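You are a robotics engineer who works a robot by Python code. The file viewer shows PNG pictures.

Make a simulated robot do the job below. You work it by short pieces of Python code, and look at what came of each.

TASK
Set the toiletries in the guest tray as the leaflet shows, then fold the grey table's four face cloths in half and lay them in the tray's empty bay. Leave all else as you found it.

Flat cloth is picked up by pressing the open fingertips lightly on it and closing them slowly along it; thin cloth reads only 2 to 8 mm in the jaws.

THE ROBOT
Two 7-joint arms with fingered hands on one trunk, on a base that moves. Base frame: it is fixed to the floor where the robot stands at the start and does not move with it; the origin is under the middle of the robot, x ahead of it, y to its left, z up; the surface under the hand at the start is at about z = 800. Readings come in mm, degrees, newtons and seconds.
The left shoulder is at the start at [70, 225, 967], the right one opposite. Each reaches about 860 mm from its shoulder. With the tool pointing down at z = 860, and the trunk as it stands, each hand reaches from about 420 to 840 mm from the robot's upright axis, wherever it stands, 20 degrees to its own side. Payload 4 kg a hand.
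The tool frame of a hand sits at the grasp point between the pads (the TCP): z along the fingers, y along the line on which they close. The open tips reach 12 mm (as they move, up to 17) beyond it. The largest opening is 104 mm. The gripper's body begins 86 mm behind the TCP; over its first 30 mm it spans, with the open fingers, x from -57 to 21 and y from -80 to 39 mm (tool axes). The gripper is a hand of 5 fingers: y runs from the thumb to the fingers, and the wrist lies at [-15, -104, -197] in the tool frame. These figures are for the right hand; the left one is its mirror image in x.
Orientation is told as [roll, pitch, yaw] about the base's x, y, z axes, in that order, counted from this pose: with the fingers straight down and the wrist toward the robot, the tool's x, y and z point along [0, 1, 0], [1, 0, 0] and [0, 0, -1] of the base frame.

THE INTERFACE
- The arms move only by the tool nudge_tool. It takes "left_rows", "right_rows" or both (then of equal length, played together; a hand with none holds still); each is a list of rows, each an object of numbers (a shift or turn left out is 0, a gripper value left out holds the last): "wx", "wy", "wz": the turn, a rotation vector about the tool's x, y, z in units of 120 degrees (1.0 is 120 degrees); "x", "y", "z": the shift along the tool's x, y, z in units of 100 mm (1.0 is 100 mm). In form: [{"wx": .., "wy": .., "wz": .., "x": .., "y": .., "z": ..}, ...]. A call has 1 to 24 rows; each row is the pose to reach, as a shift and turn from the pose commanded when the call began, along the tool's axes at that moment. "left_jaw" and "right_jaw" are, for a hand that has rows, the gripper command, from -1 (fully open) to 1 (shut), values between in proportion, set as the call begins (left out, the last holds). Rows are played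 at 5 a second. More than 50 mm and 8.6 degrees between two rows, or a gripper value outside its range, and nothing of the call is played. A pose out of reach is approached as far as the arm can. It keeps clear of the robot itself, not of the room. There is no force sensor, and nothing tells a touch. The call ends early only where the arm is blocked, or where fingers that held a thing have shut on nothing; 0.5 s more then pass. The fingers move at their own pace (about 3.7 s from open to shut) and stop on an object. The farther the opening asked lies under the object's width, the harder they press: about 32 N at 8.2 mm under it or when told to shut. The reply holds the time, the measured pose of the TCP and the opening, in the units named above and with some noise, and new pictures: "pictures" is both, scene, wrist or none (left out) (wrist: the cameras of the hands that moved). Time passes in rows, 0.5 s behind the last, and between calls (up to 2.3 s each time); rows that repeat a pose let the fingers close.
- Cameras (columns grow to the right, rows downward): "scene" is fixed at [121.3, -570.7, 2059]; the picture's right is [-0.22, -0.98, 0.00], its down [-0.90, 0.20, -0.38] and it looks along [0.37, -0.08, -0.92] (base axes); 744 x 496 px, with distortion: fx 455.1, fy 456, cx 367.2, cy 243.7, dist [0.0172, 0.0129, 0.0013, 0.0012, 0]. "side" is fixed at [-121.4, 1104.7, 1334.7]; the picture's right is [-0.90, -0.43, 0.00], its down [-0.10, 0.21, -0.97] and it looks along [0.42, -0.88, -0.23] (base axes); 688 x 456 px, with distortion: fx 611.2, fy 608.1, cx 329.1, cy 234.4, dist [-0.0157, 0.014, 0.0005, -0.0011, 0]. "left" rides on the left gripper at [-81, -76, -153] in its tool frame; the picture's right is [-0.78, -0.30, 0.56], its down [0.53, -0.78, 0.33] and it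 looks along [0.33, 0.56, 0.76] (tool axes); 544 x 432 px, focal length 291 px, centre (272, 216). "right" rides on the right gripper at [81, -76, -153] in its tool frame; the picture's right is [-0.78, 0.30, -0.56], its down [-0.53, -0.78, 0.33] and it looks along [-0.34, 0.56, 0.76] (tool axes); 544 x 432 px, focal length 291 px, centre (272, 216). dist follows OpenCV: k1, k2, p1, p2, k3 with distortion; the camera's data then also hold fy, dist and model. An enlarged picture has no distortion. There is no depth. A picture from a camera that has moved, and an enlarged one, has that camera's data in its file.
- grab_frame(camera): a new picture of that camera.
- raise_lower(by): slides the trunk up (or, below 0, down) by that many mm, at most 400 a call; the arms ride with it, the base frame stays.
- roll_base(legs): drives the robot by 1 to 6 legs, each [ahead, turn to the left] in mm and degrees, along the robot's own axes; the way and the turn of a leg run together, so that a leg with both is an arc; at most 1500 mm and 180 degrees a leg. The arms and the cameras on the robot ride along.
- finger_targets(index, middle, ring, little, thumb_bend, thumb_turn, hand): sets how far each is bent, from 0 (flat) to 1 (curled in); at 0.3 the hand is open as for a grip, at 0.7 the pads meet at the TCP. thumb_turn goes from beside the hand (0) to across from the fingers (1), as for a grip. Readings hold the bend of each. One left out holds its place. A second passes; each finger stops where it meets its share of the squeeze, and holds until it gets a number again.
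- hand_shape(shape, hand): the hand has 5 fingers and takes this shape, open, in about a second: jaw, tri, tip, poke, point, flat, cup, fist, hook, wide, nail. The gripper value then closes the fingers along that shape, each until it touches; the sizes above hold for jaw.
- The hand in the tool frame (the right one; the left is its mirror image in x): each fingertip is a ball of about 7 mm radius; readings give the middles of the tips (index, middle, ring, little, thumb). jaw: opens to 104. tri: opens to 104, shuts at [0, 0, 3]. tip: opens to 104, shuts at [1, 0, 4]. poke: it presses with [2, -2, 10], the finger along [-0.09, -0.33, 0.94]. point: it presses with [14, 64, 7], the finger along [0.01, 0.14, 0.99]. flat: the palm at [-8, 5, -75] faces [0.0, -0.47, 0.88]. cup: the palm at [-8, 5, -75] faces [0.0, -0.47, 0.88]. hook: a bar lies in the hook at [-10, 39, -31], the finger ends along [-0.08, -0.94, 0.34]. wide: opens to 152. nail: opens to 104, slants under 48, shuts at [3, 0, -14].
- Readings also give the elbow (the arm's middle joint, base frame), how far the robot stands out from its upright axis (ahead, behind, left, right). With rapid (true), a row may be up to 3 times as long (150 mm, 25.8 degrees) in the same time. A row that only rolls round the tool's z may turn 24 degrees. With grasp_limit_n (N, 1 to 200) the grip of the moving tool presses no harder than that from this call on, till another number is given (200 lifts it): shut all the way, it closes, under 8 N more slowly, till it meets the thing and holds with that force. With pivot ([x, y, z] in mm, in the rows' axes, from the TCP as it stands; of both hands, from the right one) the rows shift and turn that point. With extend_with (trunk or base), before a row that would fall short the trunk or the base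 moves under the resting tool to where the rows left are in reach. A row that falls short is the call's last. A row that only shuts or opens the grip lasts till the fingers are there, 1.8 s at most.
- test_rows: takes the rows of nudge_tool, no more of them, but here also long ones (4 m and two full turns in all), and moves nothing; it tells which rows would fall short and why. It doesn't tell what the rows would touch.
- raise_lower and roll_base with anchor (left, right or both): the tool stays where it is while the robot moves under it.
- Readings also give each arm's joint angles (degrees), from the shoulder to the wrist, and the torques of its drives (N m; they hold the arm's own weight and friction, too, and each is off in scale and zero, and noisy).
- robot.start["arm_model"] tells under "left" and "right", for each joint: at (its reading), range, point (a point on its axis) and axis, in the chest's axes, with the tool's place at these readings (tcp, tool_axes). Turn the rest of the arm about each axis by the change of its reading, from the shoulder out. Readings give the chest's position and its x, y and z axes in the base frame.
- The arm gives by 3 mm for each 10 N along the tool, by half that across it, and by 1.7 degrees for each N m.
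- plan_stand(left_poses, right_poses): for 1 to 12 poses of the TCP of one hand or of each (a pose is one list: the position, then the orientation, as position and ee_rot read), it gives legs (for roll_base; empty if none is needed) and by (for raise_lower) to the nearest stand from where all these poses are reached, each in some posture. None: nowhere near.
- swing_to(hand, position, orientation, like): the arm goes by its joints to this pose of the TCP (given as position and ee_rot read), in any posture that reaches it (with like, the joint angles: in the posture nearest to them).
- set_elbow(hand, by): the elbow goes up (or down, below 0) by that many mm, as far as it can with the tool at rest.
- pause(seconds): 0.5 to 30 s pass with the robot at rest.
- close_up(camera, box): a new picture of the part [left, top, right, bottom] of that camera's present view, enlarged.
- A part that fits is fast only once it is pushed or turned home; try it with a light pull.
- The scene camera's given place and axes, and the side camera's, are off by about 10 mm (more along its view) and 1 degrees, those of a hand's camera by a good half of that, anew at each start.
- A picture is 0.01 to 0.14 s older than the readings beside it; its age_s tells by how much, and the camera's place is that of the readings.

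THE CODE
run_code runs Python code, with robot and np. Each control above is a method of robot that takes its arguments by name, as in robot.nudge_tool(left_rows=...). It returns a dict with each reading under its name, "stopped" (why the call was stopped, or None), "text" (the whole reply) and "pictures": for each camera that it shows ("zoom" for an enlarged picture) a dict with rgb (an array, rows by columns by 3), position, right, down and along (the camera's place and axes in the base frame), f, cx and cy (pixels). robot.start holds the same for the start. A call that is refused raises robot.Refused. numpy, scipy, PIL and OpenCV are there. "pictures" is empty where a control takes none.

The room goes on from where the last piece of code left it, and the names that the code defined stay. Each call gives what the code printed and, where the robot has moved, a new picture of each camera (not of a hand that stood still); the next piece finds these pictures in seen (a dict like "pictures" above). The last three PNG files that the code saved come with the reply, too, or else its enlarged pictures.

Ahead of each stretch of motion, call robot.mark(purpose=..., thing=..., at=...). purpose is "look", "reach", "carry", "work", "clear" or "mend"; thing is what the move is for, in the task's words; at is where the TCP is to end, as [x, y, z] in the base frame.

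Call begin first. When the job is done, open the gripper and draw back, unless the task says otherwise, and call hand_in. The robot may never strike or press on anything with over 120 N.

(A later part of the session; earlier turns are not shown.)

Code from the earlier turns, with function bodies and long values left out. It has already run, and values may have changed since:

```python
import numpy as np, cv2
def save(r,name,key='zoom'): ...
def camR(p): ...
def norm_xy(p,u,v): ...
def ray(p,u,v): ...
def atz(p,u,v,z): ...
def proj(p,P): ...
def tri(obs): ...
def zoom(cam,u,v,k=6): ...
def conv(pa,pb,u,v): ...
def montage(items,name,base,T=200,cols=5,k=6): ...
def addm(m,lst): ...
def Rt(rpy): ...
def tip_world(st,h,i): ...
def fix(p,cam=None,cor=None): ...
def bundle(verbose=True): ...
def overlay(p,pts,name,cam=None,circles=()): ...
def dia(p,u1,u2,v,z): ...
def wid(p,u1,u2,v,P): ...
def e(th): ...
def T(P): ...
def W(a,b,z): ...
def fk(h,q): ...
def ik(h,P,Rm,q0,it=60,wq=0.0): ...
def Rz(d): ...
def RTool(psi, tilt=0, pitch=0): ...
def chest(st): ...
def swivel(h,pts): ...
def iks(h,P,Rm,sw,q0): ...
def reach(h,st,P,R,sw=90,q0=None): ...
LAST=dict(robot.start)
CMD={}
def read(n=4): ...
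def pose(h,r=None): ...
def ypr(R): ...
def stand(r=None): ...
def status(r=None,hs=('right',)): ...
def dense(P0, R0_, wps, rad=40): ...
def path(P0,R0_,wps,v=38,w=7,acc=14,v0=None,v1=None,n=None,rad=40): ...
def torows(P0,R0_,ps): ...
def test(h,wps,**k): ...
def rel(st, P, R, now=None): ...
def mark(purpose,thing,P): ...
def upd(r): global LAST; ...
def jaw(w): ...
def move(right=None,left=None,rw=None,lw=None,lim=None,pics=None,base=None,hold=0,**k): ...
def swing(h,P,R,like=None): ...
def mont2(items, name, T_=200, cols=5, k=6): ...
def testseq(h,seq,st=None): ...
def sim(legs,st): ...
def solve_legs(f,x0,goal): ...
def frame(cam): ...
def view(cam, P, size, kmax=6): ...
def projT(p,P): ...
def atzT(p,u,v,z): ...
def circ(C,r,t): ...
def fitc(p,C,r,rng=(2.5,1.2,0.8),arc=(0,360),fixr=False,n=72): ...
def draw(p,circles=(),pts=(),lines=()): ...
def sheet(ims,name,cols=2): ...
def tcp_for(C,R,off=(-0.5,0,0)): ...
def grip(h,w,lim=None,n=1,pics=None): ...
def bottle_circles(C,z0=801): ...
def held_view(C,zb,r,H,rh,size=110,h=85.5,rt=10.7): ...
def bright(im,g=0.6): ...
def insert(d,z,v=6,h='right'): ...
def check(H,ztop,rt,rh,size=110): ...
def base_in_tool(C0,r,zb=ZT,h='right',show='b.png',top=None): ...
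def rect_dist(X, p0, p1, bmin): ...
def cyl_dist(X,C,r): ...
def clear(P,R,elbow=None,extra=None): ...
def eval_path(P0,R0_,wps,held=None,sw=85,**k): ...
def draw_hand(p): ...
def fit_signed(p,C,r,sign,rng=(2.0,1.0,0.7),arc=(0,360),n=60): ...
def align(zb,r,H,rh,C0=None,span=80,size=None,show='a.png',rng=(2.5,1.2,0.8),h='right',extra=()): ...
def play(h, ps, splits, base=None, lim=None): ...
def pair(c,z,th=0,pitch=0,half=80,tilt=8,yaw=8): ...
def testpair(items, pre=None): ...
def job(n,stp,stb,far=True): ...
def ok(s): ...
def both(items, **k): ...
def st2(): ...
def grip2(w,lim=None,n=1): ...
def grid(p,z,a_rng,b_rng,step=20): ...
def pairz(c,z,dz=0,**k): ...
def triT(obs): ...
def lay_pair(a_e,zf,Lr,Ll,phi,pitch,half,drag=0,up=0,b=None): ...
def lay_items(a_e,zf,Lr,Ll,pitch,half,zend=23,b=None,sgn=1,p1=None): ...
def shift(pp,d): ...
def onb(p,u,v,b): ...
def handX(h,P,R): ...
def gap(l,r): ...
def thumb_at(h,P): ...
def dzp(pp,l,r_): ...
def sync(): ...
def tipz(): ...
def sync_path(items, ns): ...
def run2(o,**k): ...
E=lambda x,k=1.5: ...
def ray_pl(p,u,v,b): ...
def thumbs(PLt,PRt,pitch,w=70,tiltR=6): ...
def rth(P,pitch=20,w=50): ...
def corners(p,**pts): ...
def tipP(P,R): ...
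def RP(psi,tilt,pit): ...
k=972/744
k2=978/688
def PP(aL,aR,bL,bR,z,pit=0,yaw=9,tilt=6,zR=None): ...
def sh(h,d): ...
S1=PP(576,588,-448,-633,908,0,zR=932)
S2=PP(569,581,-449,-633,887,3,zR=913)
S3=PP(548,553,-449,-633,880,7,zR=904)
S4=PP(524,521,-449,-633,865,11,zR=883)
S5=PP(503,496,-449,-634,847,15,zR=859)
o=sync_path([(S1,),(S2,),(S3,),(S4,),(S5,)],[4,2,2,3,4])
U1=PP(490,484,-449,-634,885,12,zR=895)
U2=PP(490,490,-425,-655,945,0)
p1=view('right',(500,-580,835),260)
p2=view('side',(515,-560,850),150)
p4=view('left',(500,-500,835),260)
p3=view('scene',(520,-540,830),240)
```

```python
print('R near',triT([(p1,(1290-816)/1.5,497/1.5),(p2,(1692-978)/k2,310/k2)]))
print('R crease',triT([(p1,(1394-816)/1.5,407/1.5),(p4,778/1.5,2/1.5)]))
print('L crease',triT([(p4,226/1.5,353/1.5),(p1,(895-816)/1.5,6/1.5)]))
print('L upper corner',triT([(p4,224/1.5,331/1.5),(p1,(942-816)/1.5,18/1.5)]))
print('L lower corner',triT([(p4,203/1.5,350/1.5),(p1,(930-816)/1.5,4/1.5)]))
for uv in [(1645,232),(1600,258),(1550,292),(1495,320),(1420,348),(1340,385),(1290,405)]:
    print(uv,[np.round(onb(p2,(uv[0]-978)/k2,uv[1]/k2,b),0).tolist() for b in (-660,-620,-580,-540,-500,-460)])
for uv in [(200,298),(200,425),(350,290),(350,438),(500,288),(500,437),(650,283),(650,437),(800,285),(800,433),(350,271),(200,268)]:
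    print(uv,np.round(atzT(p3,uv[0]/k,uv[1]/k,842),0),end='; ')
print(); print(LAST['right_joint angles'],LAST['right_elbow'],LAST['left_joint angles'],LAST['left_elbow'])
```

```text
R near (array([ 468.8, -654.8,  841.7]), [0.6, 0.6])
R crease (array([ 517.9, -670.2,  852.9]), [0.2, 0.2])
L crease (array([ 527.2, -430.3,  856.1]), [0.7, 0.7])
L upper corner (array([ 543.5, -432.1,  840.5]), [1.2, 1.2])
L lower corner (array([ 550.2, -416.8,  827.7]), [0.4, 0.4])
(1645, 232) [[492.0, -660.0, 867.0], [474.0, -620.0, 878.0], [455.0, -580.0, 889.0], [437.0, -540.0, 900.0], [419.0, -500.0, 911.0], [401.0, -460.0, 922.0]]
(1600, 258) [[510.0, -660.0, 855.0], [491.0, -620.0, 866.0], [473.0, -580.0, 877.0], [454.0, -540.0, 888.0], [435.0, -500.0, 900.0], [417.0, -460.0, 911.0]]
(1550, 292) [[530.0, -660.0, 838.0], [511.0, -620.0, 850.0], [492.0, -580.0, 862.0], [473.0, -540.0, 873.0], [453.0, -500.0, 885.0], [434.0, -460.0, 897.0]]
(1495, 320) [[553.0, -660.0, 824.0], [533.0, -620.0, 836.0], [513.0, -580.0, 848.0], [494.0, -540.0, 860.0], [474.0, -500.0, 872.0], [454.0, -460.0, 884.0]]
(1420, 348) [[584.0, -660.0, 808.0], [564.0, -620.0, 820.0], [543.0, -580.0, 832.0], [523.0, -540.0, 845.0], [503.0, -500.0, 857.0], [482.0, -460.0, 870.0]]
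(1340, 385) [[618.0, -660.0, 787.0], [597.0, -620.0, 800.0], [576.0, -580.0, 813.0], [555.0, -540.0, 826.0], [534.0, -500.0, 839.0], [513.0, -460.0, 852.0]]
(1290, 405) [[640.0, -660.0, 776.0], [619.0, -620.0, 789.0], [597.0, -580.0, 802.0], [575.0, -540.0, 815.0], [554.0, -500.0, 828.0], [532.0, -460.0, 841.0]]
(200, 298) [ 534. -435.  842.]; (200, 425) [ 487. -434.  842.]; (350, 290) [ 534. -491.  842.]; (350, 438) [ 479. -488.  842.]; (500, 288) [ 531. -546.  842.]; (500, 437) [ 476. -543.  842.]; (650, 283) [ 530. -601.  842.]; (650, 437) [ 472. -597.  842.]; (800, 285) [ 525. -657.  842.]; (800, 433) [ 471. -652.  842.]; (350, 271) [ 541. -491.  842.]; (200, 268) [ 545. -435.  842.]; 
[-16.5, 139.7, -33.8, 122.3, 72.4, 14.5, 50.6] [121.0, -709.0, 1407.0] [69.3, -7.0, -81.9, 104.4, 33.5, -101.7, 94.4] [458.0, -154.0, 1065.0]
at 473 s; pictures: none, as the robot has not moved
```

```python
sync()
G0=PP(522,514,-455,-635,900,-35); G1=PP(520,512,-455,-635,860,-35); G2=PP(506,498,-455,-635,859.5,-35); G3=PP(530,525,-455,-635,900,-25); G4=PP(570,570,-452,-632,945,0); G5=PP(470,468,-452,-632,855,20)
print(testpair([(None,x) for x in (G0,G1,G2,G3,G4,G5)]),[round(gap(x['left'],x['right']),1) for x in (G0,G1,G2,G3,G4,G5)])
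for h in ('left','right'):
    for x in (G1,G2):
        X,rr=handX(h,*x[h]); print(h,'tips',np.round(X[[0,5,16]]).tolist(),'low',np.round(X[[1,2,6,7,11,12,14,15],0]).tolist(),np.round((X[:,2]-rr)[[1,2,6,7,11,12,14,15]]).tolist())
X,rr=handX('right',*G1['right']); m=X[:,1]-rr<-680; print('over divider: lowest',(X[m,2]-rr[m]).min())
for h in ('left','right'):
    X,rr=handX(h,*G5[h]); m=X[:,0]-rr<426; print(h,'over near wall: lowest',(X[m,2]-rr[m]).min())
```

```text
every row is in reach [np.float64(35.8), np.float64(35.8), np.float64(35.8), np.float64(35.5), np.float64(35.2), np.float64(35.2)]
left tips [[541.0, -469.0, 842.0], [542.0, -451.0, 838.0], [494.0, -451.0, 875.0]] low [554.0, 573.0, 562.0, 584.0, 565.0, 545.0, 567.0, 550.0] [839.0, 855.0, 834.0, 850.0, 867.0, 884.0, 874.0, 887.0]
left tips [[527.0, -469.0, 842.0], [528.0, -451.0, 837.0], [480.0, -451.0, 874.0]] low [540.0, 559.0, 548.0, 570.0, 551.0, 531.0, 553.0, 536.0] [838.0, 854.0, 834.0, 850.0, 866.0, 884.0, 873.0, 887.0]
right tips [[533.0, -621.0, 842.0], [535.0, -639.0, 838.0], [486.0, -639.0, 875.0]] low [546.0, 564.0, 554.0, 576.0, 558.0, 538.0, 560.0, 543.0] [839.0, 854.0, 834.0, 851.0, 868.0, 885.0, 875.0, 889.0]
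right tips [[519.0, -621.0, 841.0], [521.0, -639.0, 838.0], [472.0, -639.0, 874.0]] low [532.0, 550.0, 540.0, 562.0, 544.0, 524.0, 546.0, 529.0] [838.0, 854.0, 834.0, 850.0, 867.0, 885.0, 875.0, 888.0]
over divider: lowest 875.1585932359717
left over near wall: lowest 846.8953451645773
right over near wall: lowest 846.9275002425924
at 473 s; pictures: scene, side
```

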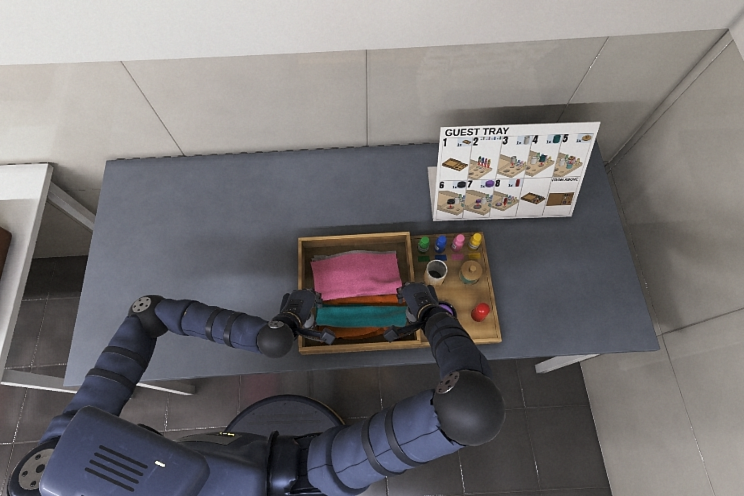

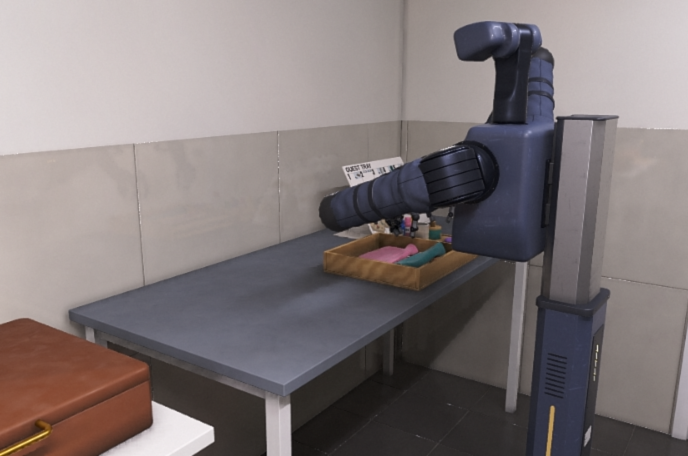

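```python
mark('mend','teal face cloth',(498,-635,860))
r=both([(G0,15),(G1,6),(G2,)],lw=40,rw=40,base=dict(CMD),v=80)
print(r['left_fingertips'],r['right_fingertips'],r['right_joint angles']); tipz()
p1=view('right',(510,-630,850),140); p2=view('side',(515,-560,860),150); p4=view('left',(515,-460,850),140); p5=view('right',(515,-460,850),160); p6=view('left',(510,-630,850),160)
sheet([E(p4,1.5).resize((816,648)),E(p1,1.5).resize((816,648)),E(p5,1.5).resize((816,648)),E(p6,1.5).resize((816,648))],'a.png'); E(p2,1.3).resize((978,648)).save('b.png')
```

```text
[[-7.9, 26.4, 3.9], [9.8, 26.8, 4.4], [25.6, -8.6, -54.8], [35.7, -7.7, -61.9], [-0.2, -27.4, 3.5]] [[8.8, 27.3, 2.6], [-8.7, 26.4, 4.0], [-24.4, -7.1, -54.5], [-36.2, -9.3, -61.7], [0.0, -28.4, 3.1]] [-49.1, 143.9, -8.1, 98.2, -13.6, 31.3, 153.5]
left tip centres [[524.4, -466.6, 843.4], [525.2, -449.4, 839.3], [481.4, -450.7, 872.7]]
right tip centres [[517.0, -621.1, 843.5], [516.6, -638.3, 839.8], [472.3, -638.4, 873.3]]
at 476 s; pictures: scene, right, left, side, a.png, b.png
```

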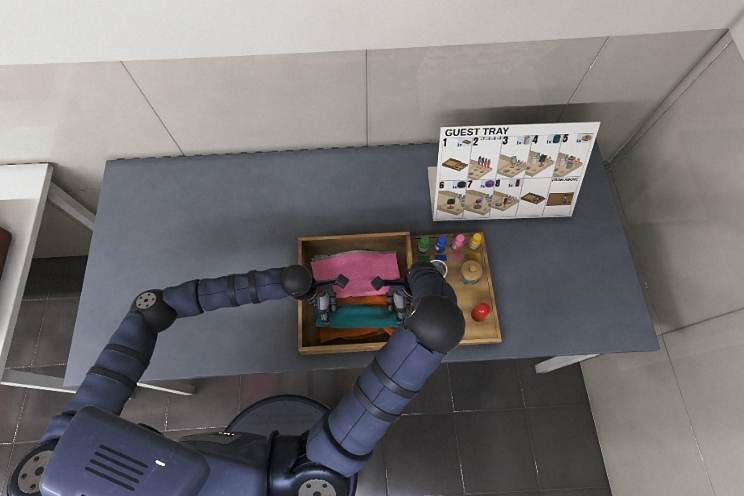

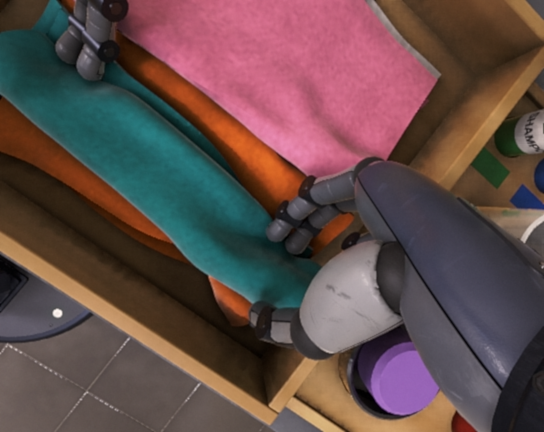

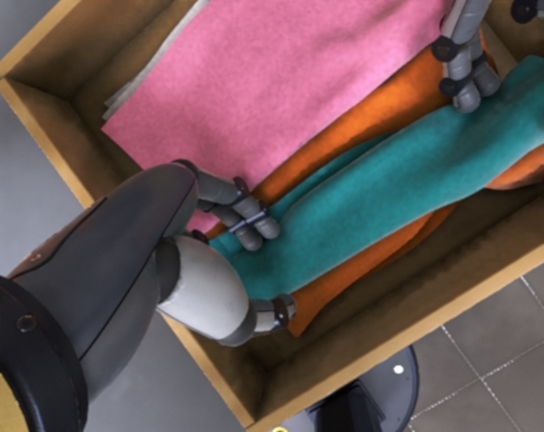

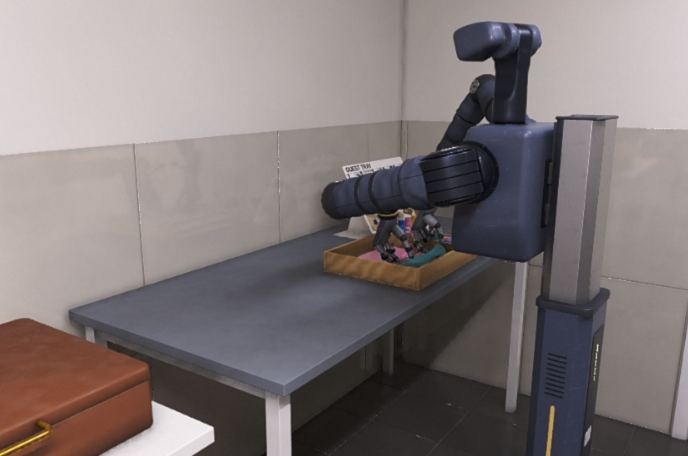

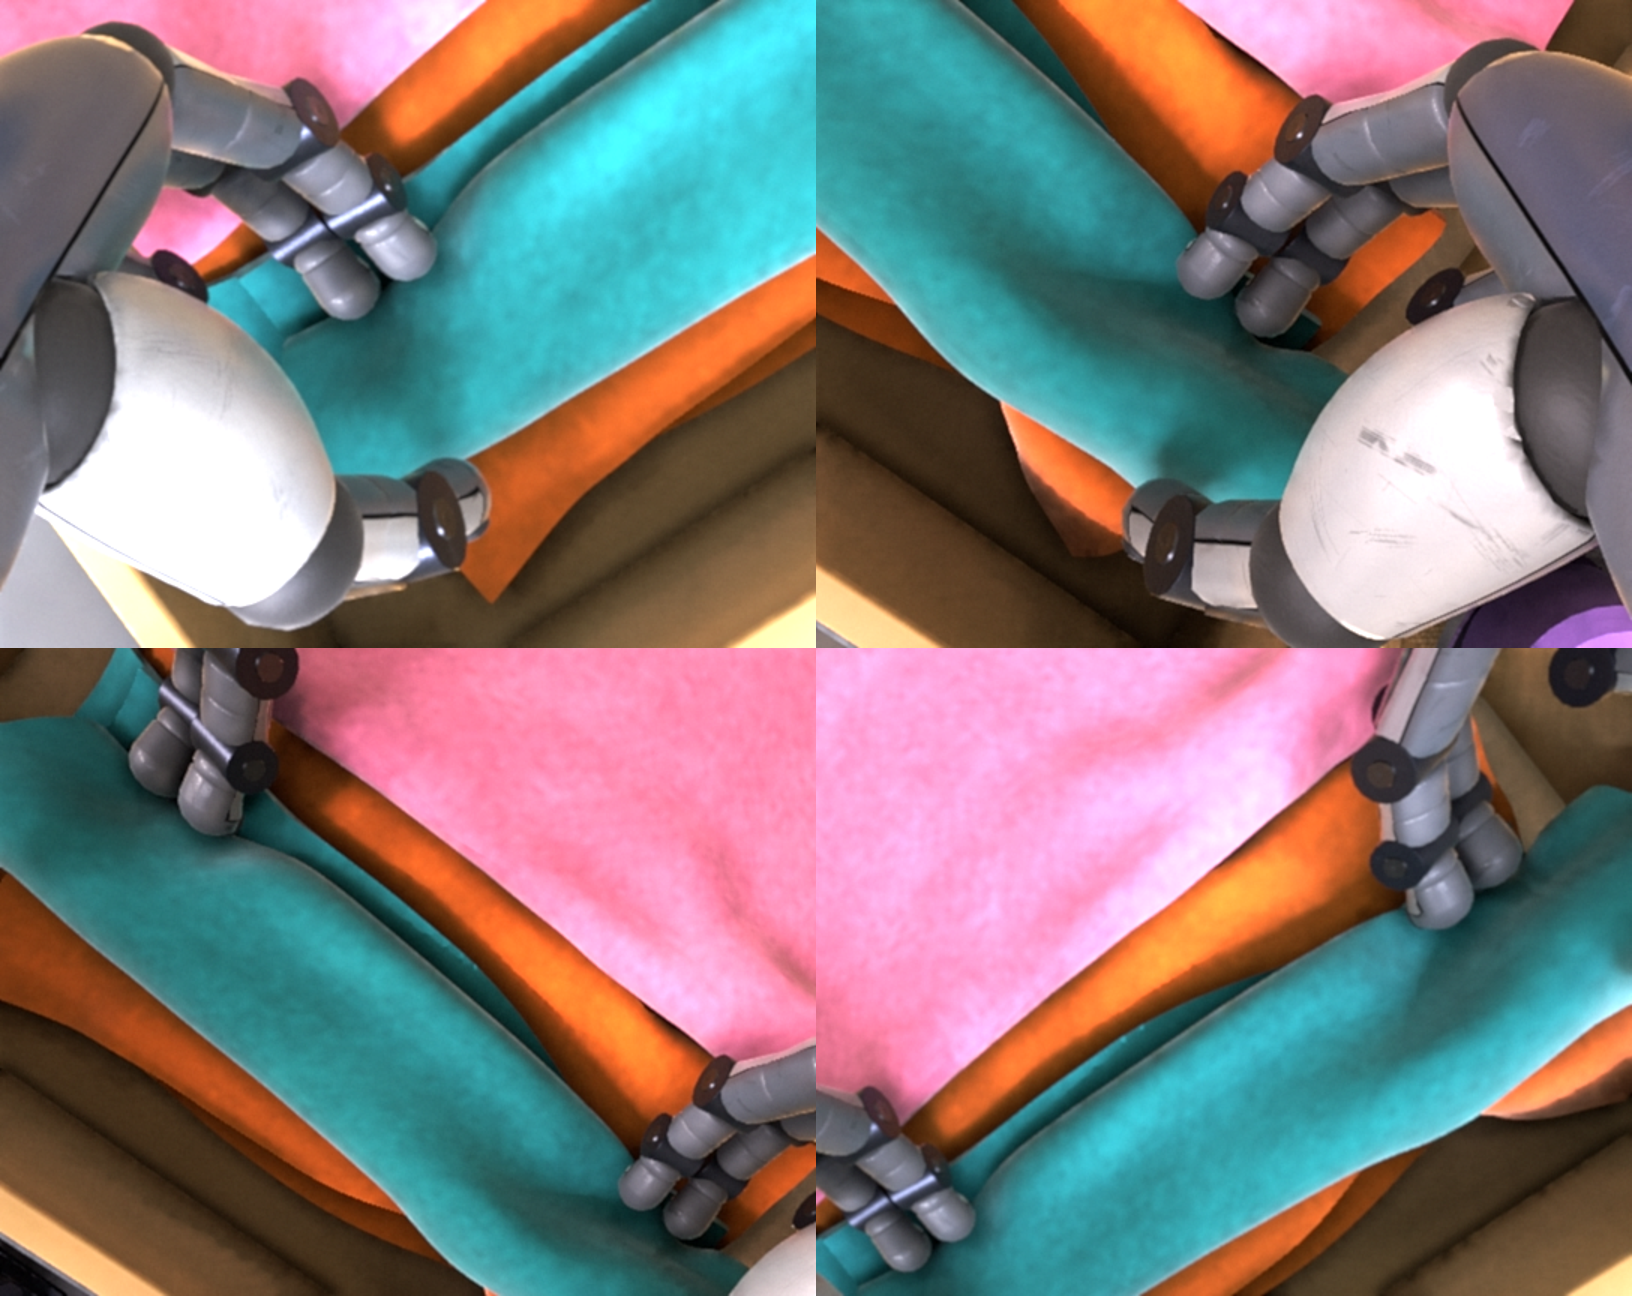

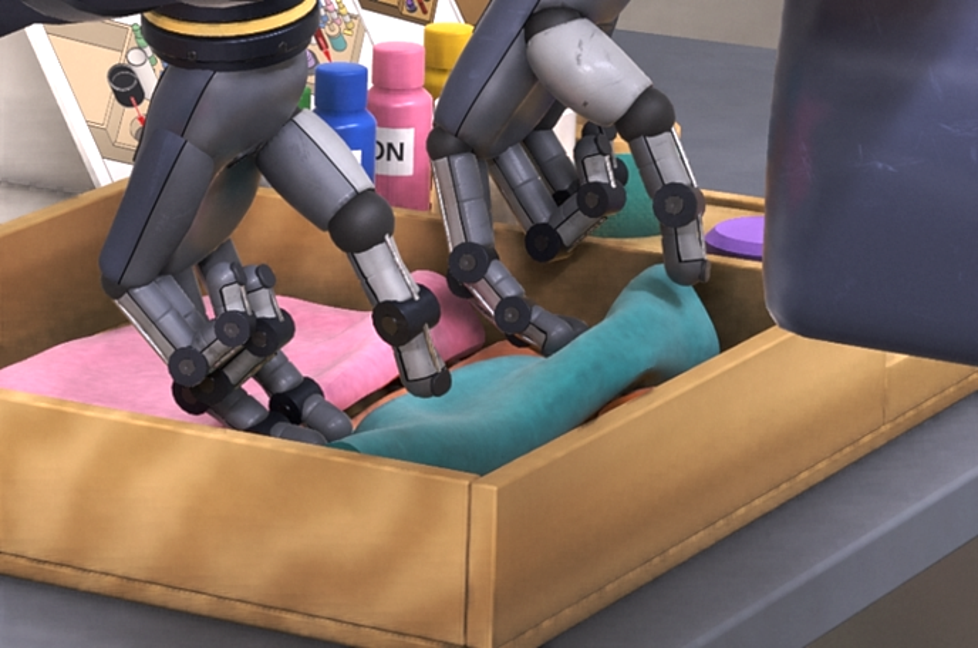

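```python
W1=PP(488,481,-455,-635,865,-35,zR=868); W2=PP(468,464,-455,-635,870,-35,zR=876); W3=PP(442,440,-455,-635,874,-35,zR=879); W4=PP(432,432,-455,-635,895,-35)
for h in ('left','right'):
    for x in (W3,W4):
        X,rr=handX(h,*x[h]); m=X[:,0]-rr<426; print(h,'over near wall: lowest',(X[m,2]-rr[m]).min().round(),'tips',np.round(X[[0,5]]).tolist())
W5=PP(470,470,-440,-645,950,-25)
print(testpair([(None,x) for x in (W1,W2,W3,W4,W5)]))
```

```text
left over near wall: lowest 881.0 tips [[463.0, -469.0, 856.0], [464.0, -451.0, 852.0]]
left over near wall: lowest 902.0 tips [[453.0, -469.0, 877.0], [454.0, -451.0, 873.0]]
right over near wall: lowest 886.0 tips [[461.0, -621.0, 861.0], [463.0, -639.0, 857.0]]
right over near wall: lowest 902.0 tips [[453.0, -621.0, 877.0], [455.0, -639.0, 873.0]]
every row is in reach
at 476 s; pictures: scene, side
```

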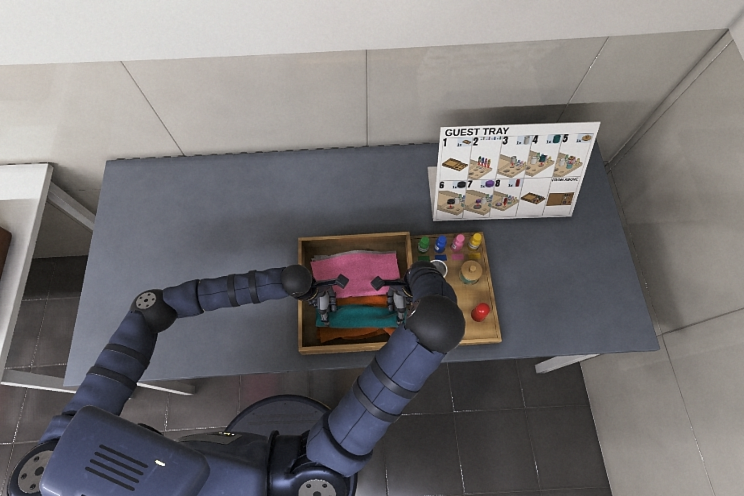

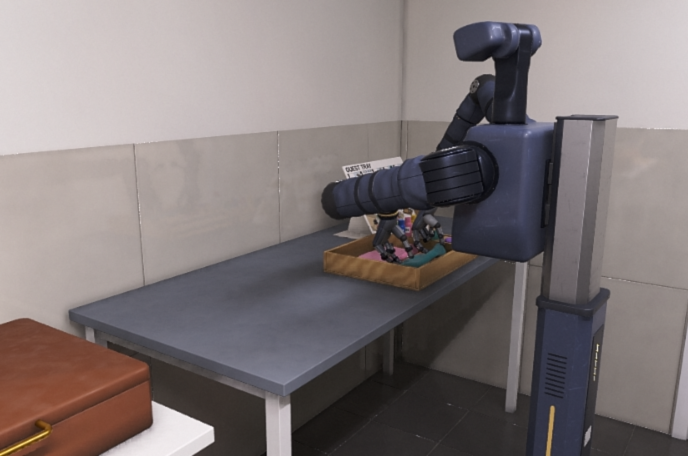

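```python
mark('mend','teal face cloth',(440,-635,879))
o=sync_path([(W1,),(W2,),(W3,)],[3,2,3])
r=run2(o); tipz()
p1=view('right',(490,-600,845),200); p2=view('side',(495,-560,860),150); p4=view('left',(490,-480,845),200); p3=view('scene',(500,-540,830),240)
sheet([E(p4,1.5).resize((816,648)),E(p1,1.5).resize((816,648))],'a.png'); sheet([E(p3,1.4).resize((972,648)),E(p2,1.3).resize((978,648))],'b.png')
```

```text
left tip centres [[460.8, -466.7, 857.6], [461.7, -449.4, 853.5], [417.9, -450.9, 886.9]]
right tip centres [[459.5, -621.3, 862.6], [459.0, -638.5, 858.9], [414.8, -638.5, 892.4]]
at 478 s; pictures: scene, right, left, side, a.png, b.png
```

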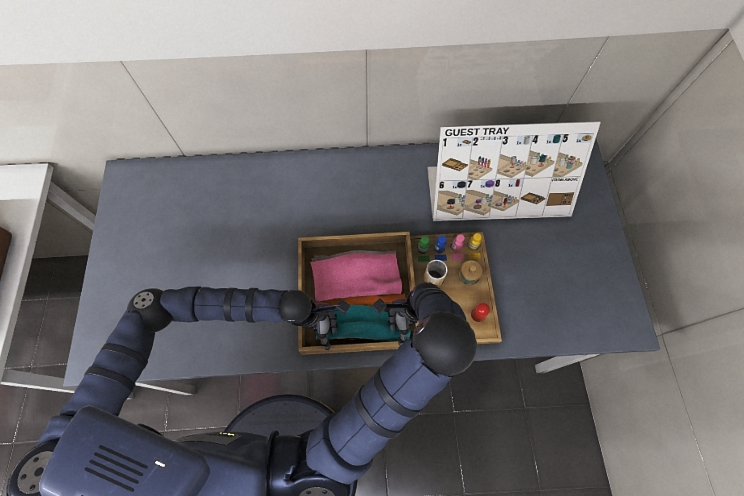

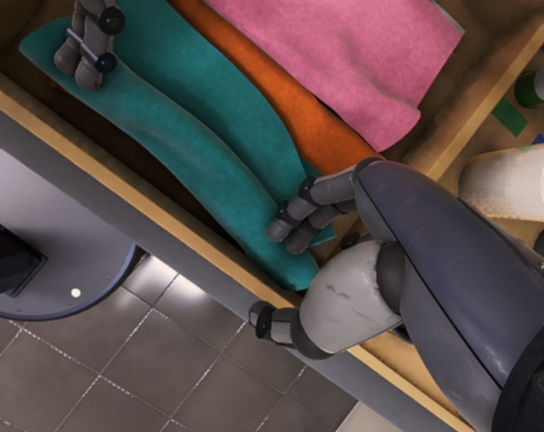

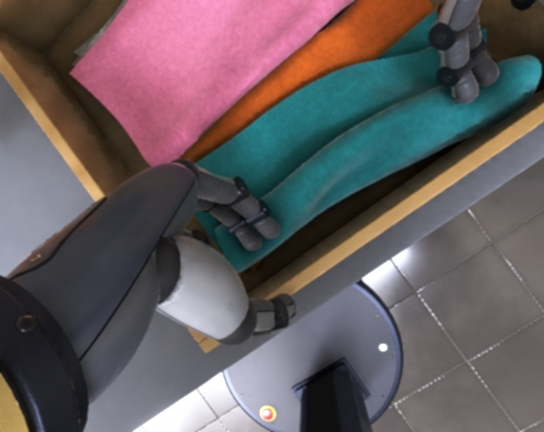

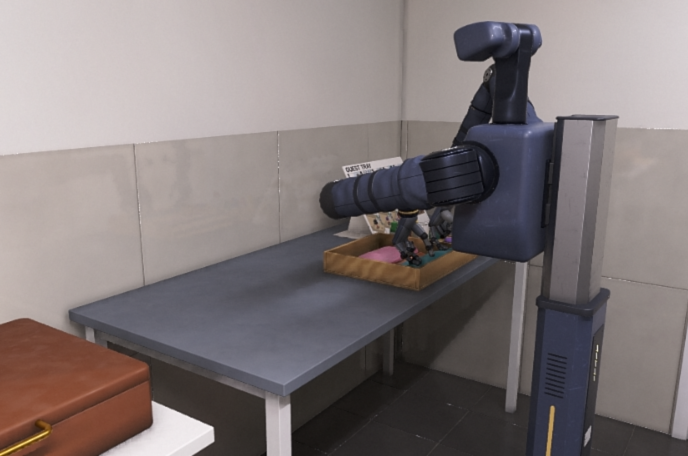

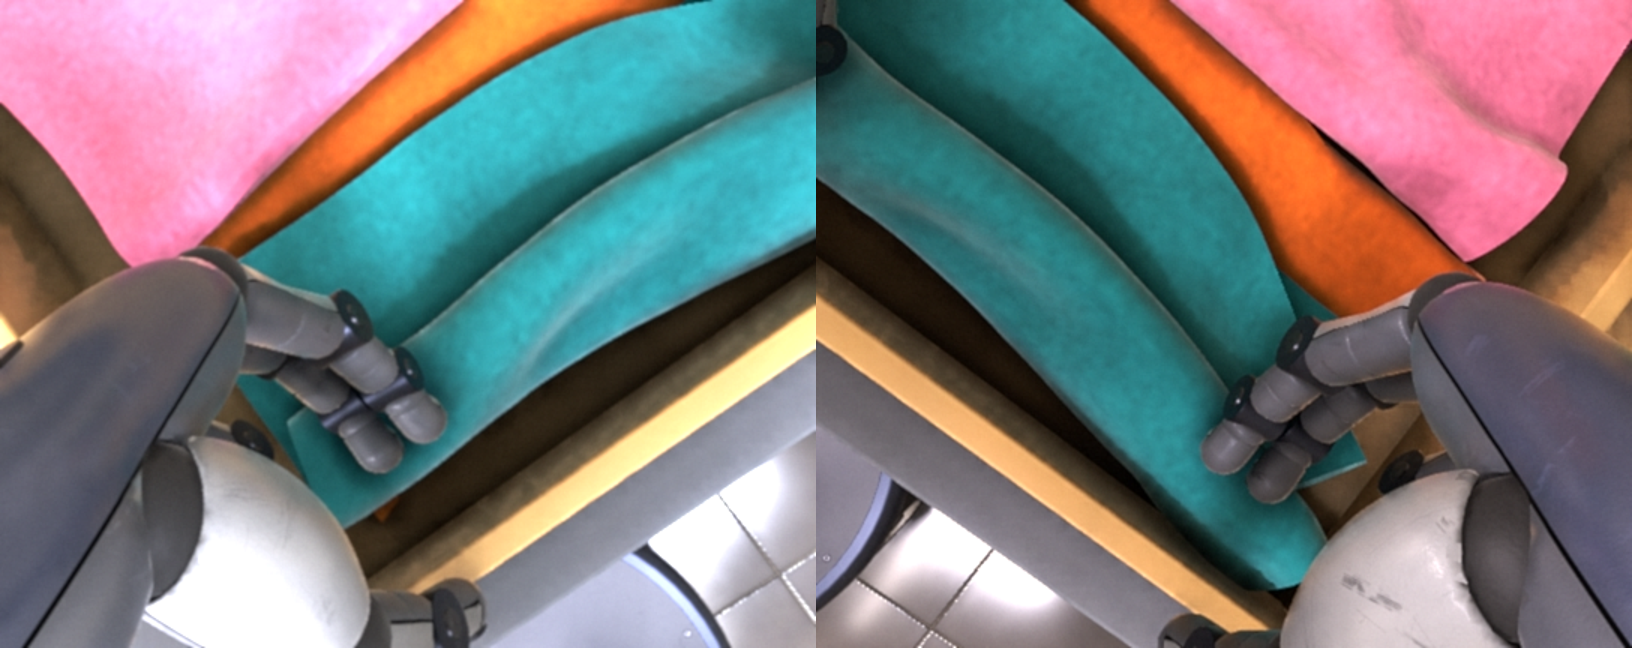

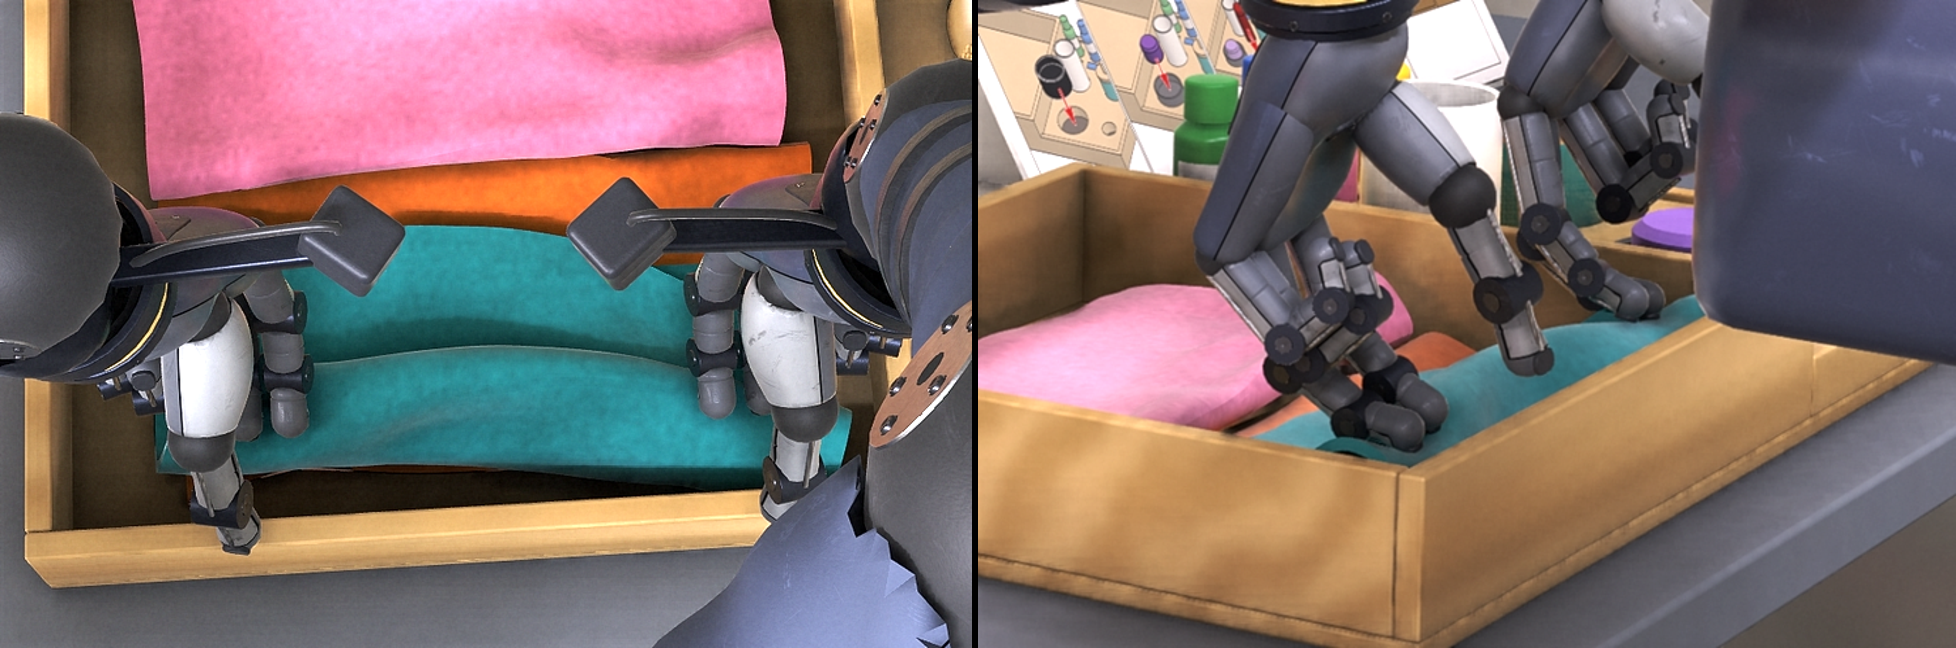

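```python
mark('mend','teal face cloth',(470,-645,950))
W4=PP(424,424,-455,-635,884,-35,zR=888)
r=both([(W4,8),(PP(424,424,-455,-635,910,-35),10),(W5,)],base=dict(CMD),v=80)
p1=view('right',(490,-590,835),220); p2=view('side',(495,-560,860),150); p4=view('left',(490,-480,835),220); p3=view('scene',(500,-540,830),240)
sheet([E(p4,1.6).resize((816,648)),E(p1,1.6).resize((816,648))],'a.png'); sheet([E(p3,1.4).resize((972,648)),E(p2,1.3).resize((978,648))],'b.png')
```

```text
at 480 s; pictures: scene, right, left, side, a.png, b.png
```

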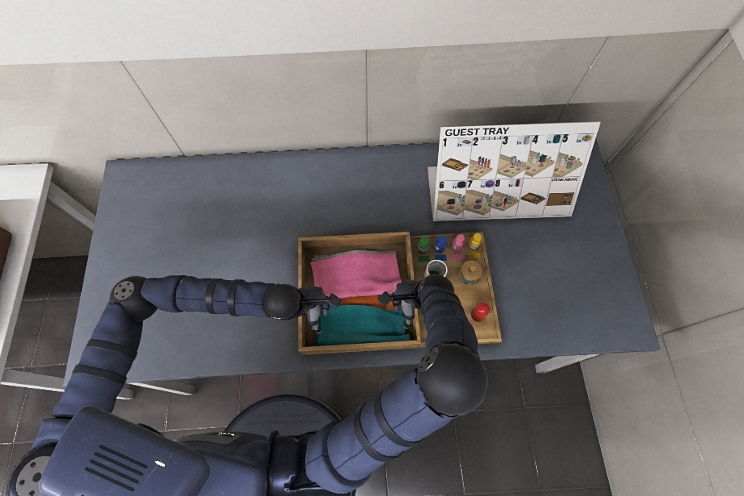

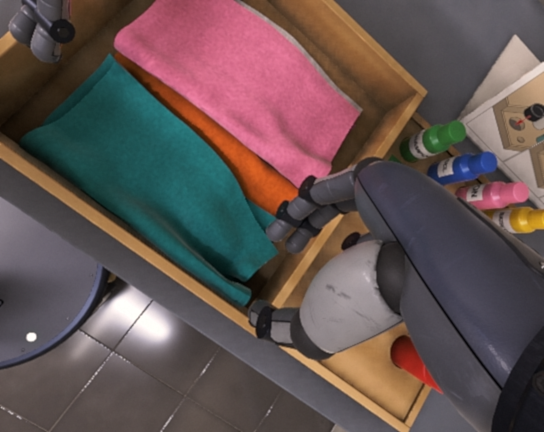

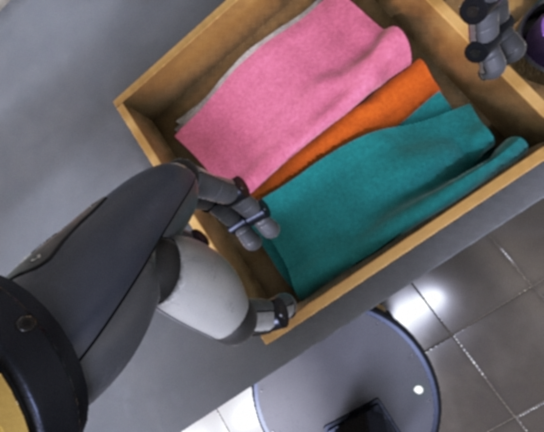

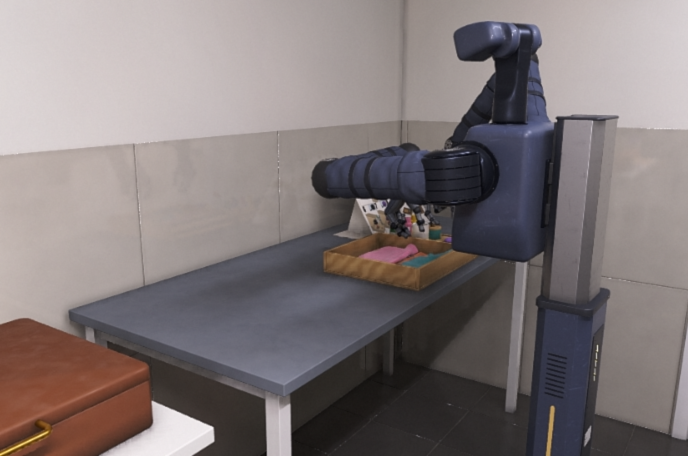

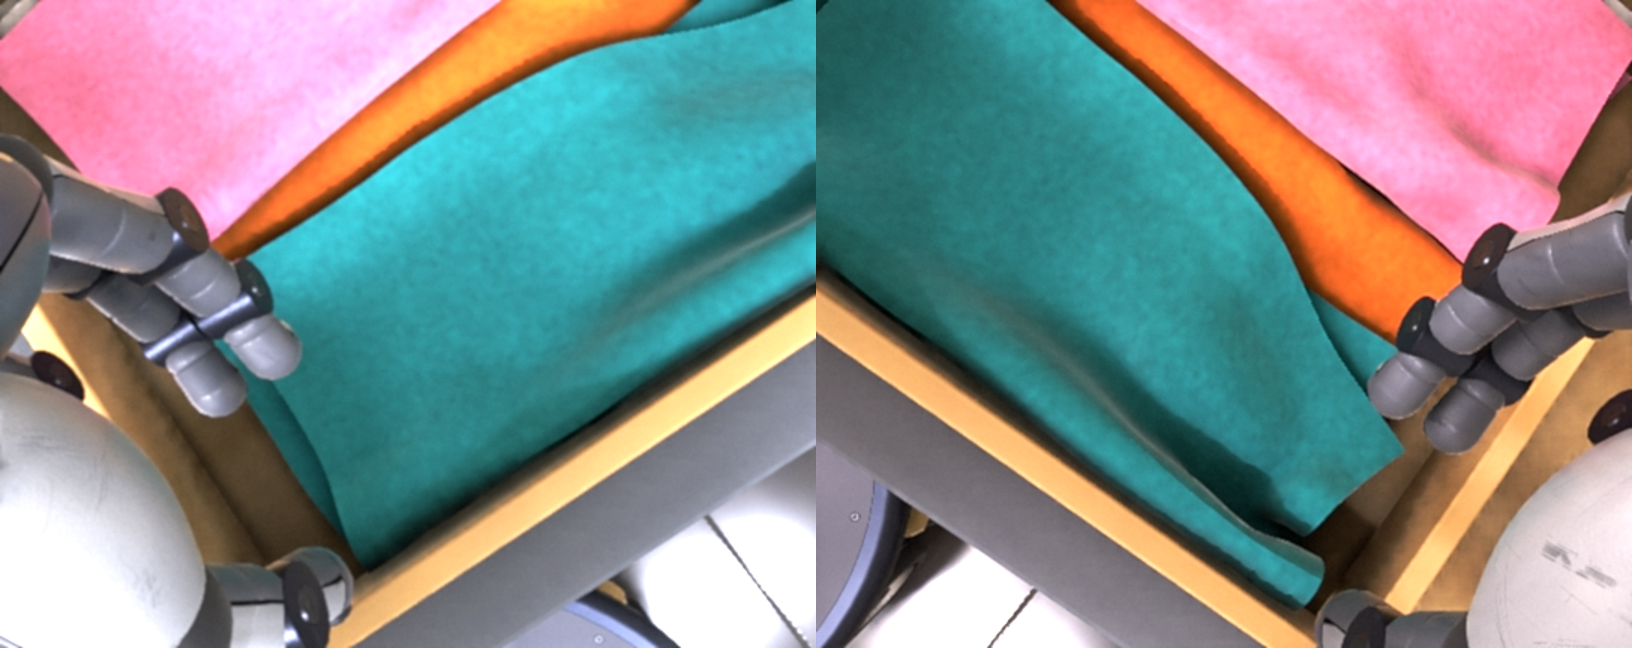

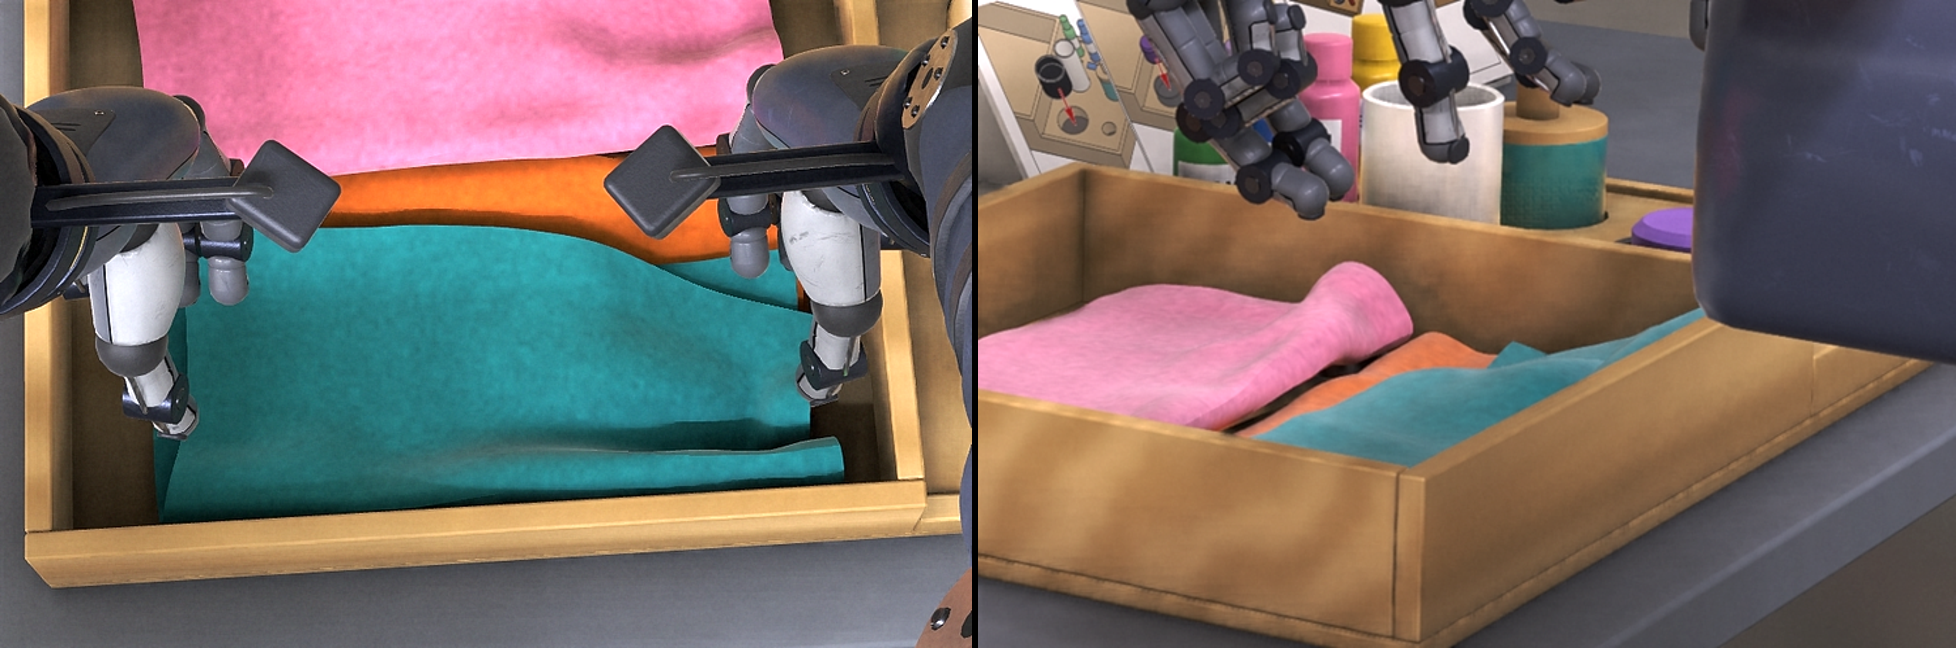

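```python
fl=fix(frame('left')); fr=fix(frame('right'))
s1=view('left',(490,-640,835),130); s2=view('right',(480,-640,835),130); s3=view('right',(530,-430,830),130)
sheet([E(s1,1.8).resize((816,648)),E(s2,1.8).resize((816,648)),E(s3,1.8).resize((816,648))],'a.png')
print('upper R',triT([(fl,470,104),(fr,277,251)]),'lower R',triT([(fl,440,91),(p2,(1512-978)/k2,341/k2)]))
print('valley',triT([(fl,495,141),(fr,243,282)]),'loop',triT([(fl,528,143),(fr,251,291)]))
```

```text
upper R (array([ 491.2, -652. ,  872.2]), [1.1, 1.1]) lower R (array([ 527. , -666.3,  824.8]), [0.3, 0.3])
valley (array([ 452.9, -641.4,  882.3]), [1.6, 1.6]) loop (array([ 445.4, -646.2,  902.5]), [4.9, 4.9])
at 480 s; pictures: a.png
```

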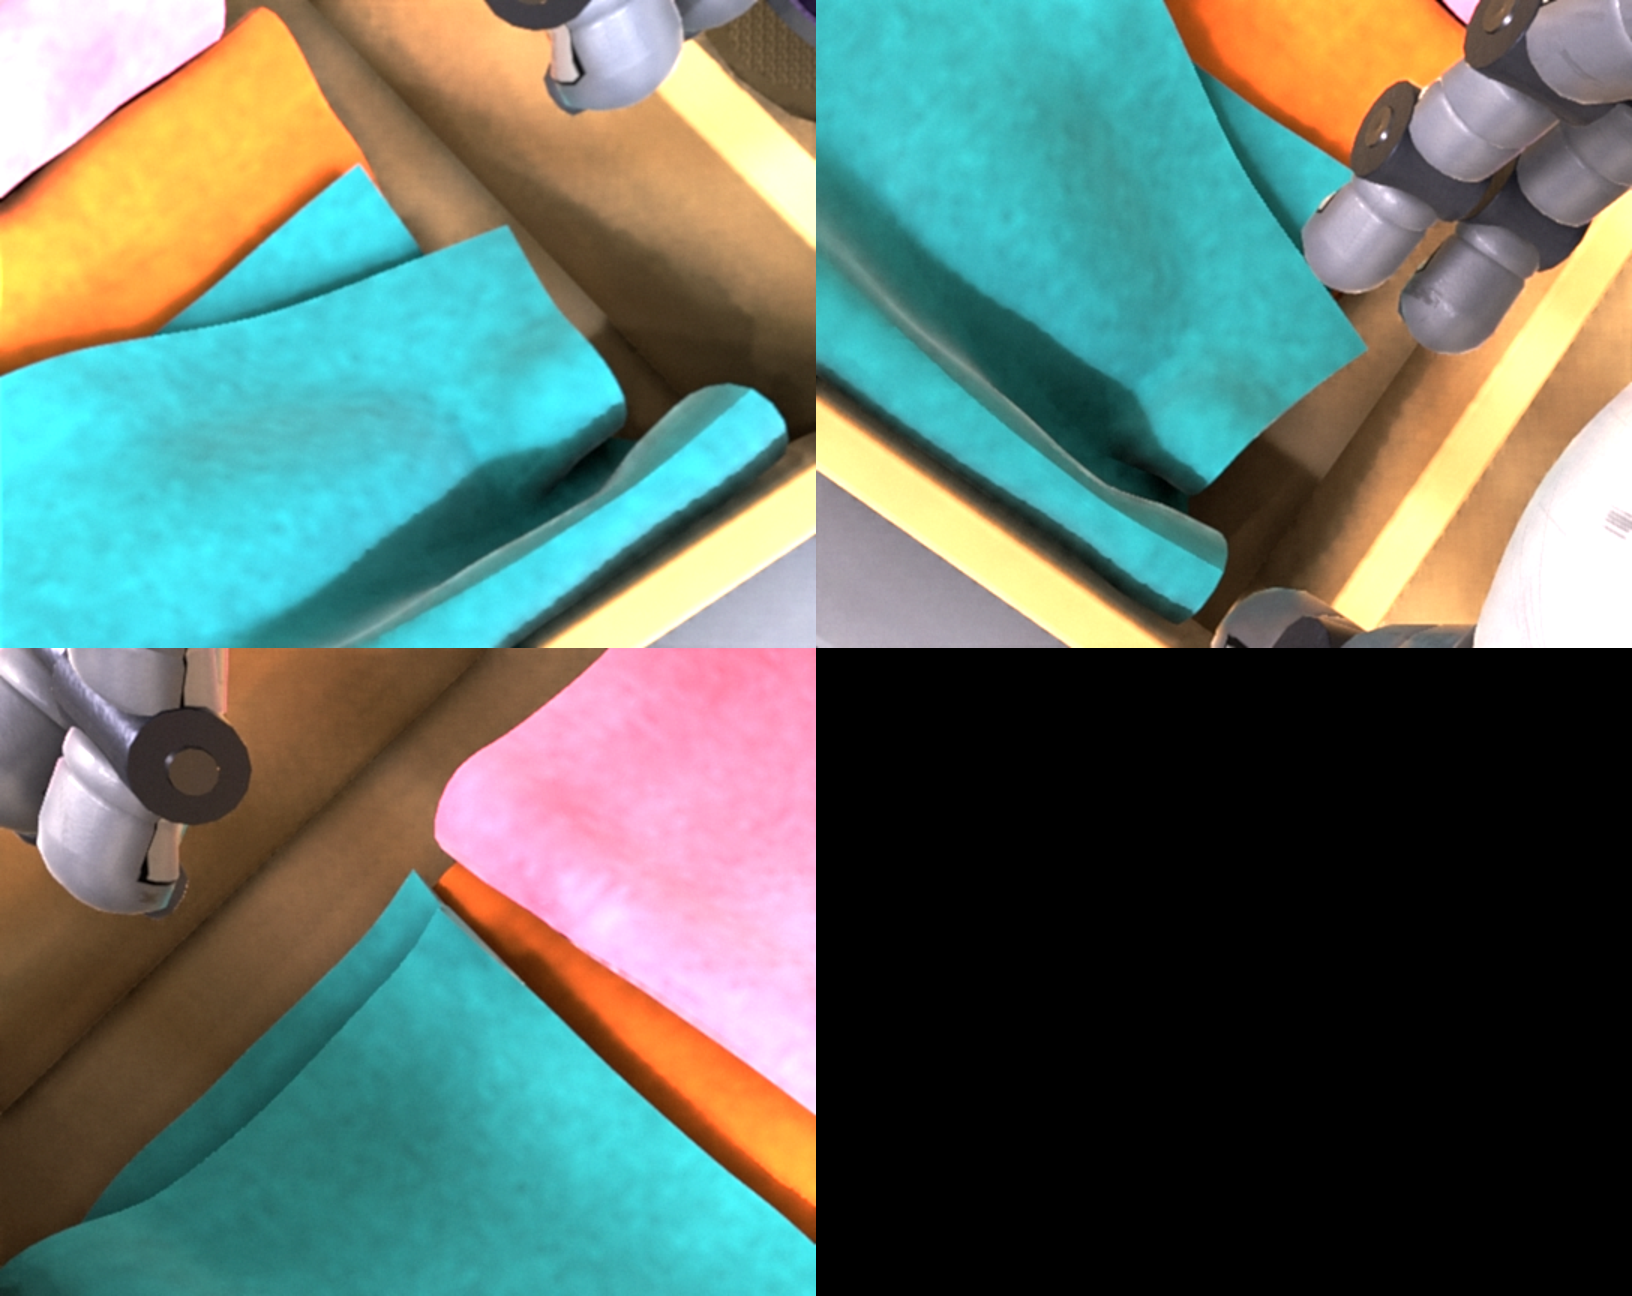

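```python
s4=view('scene',(480,-640,835),90); E(s4,1.8).resize((1116,750)).save('a.png')
for nm,uv in [('upper R',(509,227)),('lower R',(360,166)),('pleat',(626,412)),('loop top',(755,390)),('loop',(787,435)),('o fold',(265,8))]:
    print(nm,[np.round(atzT(s1,uv[0]/1.5,uv[1]/1.5,z),0).tolist() for z in (825,840,855)])
for nm,uv in [('upper R',(1367,349)),('pleat',(1203,492)),('loop top',(1226,560))]:
    print(nm,[np.round(atzT(s2,(uv[0]-816)/1.5,uv[1]/1.5,z),0).tolist() for z in (825,840,855)])
```

```text
upper R [[495.0, -671.0, 825.0], [493.0, -663.0, 840.0], [492.0, -654.0, 855.0]]
lower R [[523.0, -659.0, 825.0], [520.0, -651.0, 840.0], [518.0, -643.0, 855.0]]
pleat [[451.0, -664.0, 825.0], [451.0, -656.0, 840.0], [452.0, -647.0, 855.0]]
loop top [[440.0, -684.0, 825.0], [441.0, -674.0, 840.0], [442.0, -665.0, 855.0]]
loop [[430.0, -682.0, 825.0], [431.0, -673.0, 840.0], [433.0, -664.0, 855.0]]
o fold [[564.0, -666.0, 825.0], [559.0, -658.0, 840.0], [554.0, -649.0, 855.0]]
upper R [[494.0, -670.0, 825.0], [493.0, -666.0, 840.0], [491.0, -662.0, 855.0]]
pleat [[450.0, -659.0, 825.0], [451.0, -656.0, 840.0], [451.0, -652.0, 855.0]]
loop top [[442.0, -671.0, 825.0], [443.0, -667.0, 840.0], [444.0, -663.0, 855.0]]
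at 480 s; pictures: a.png
```

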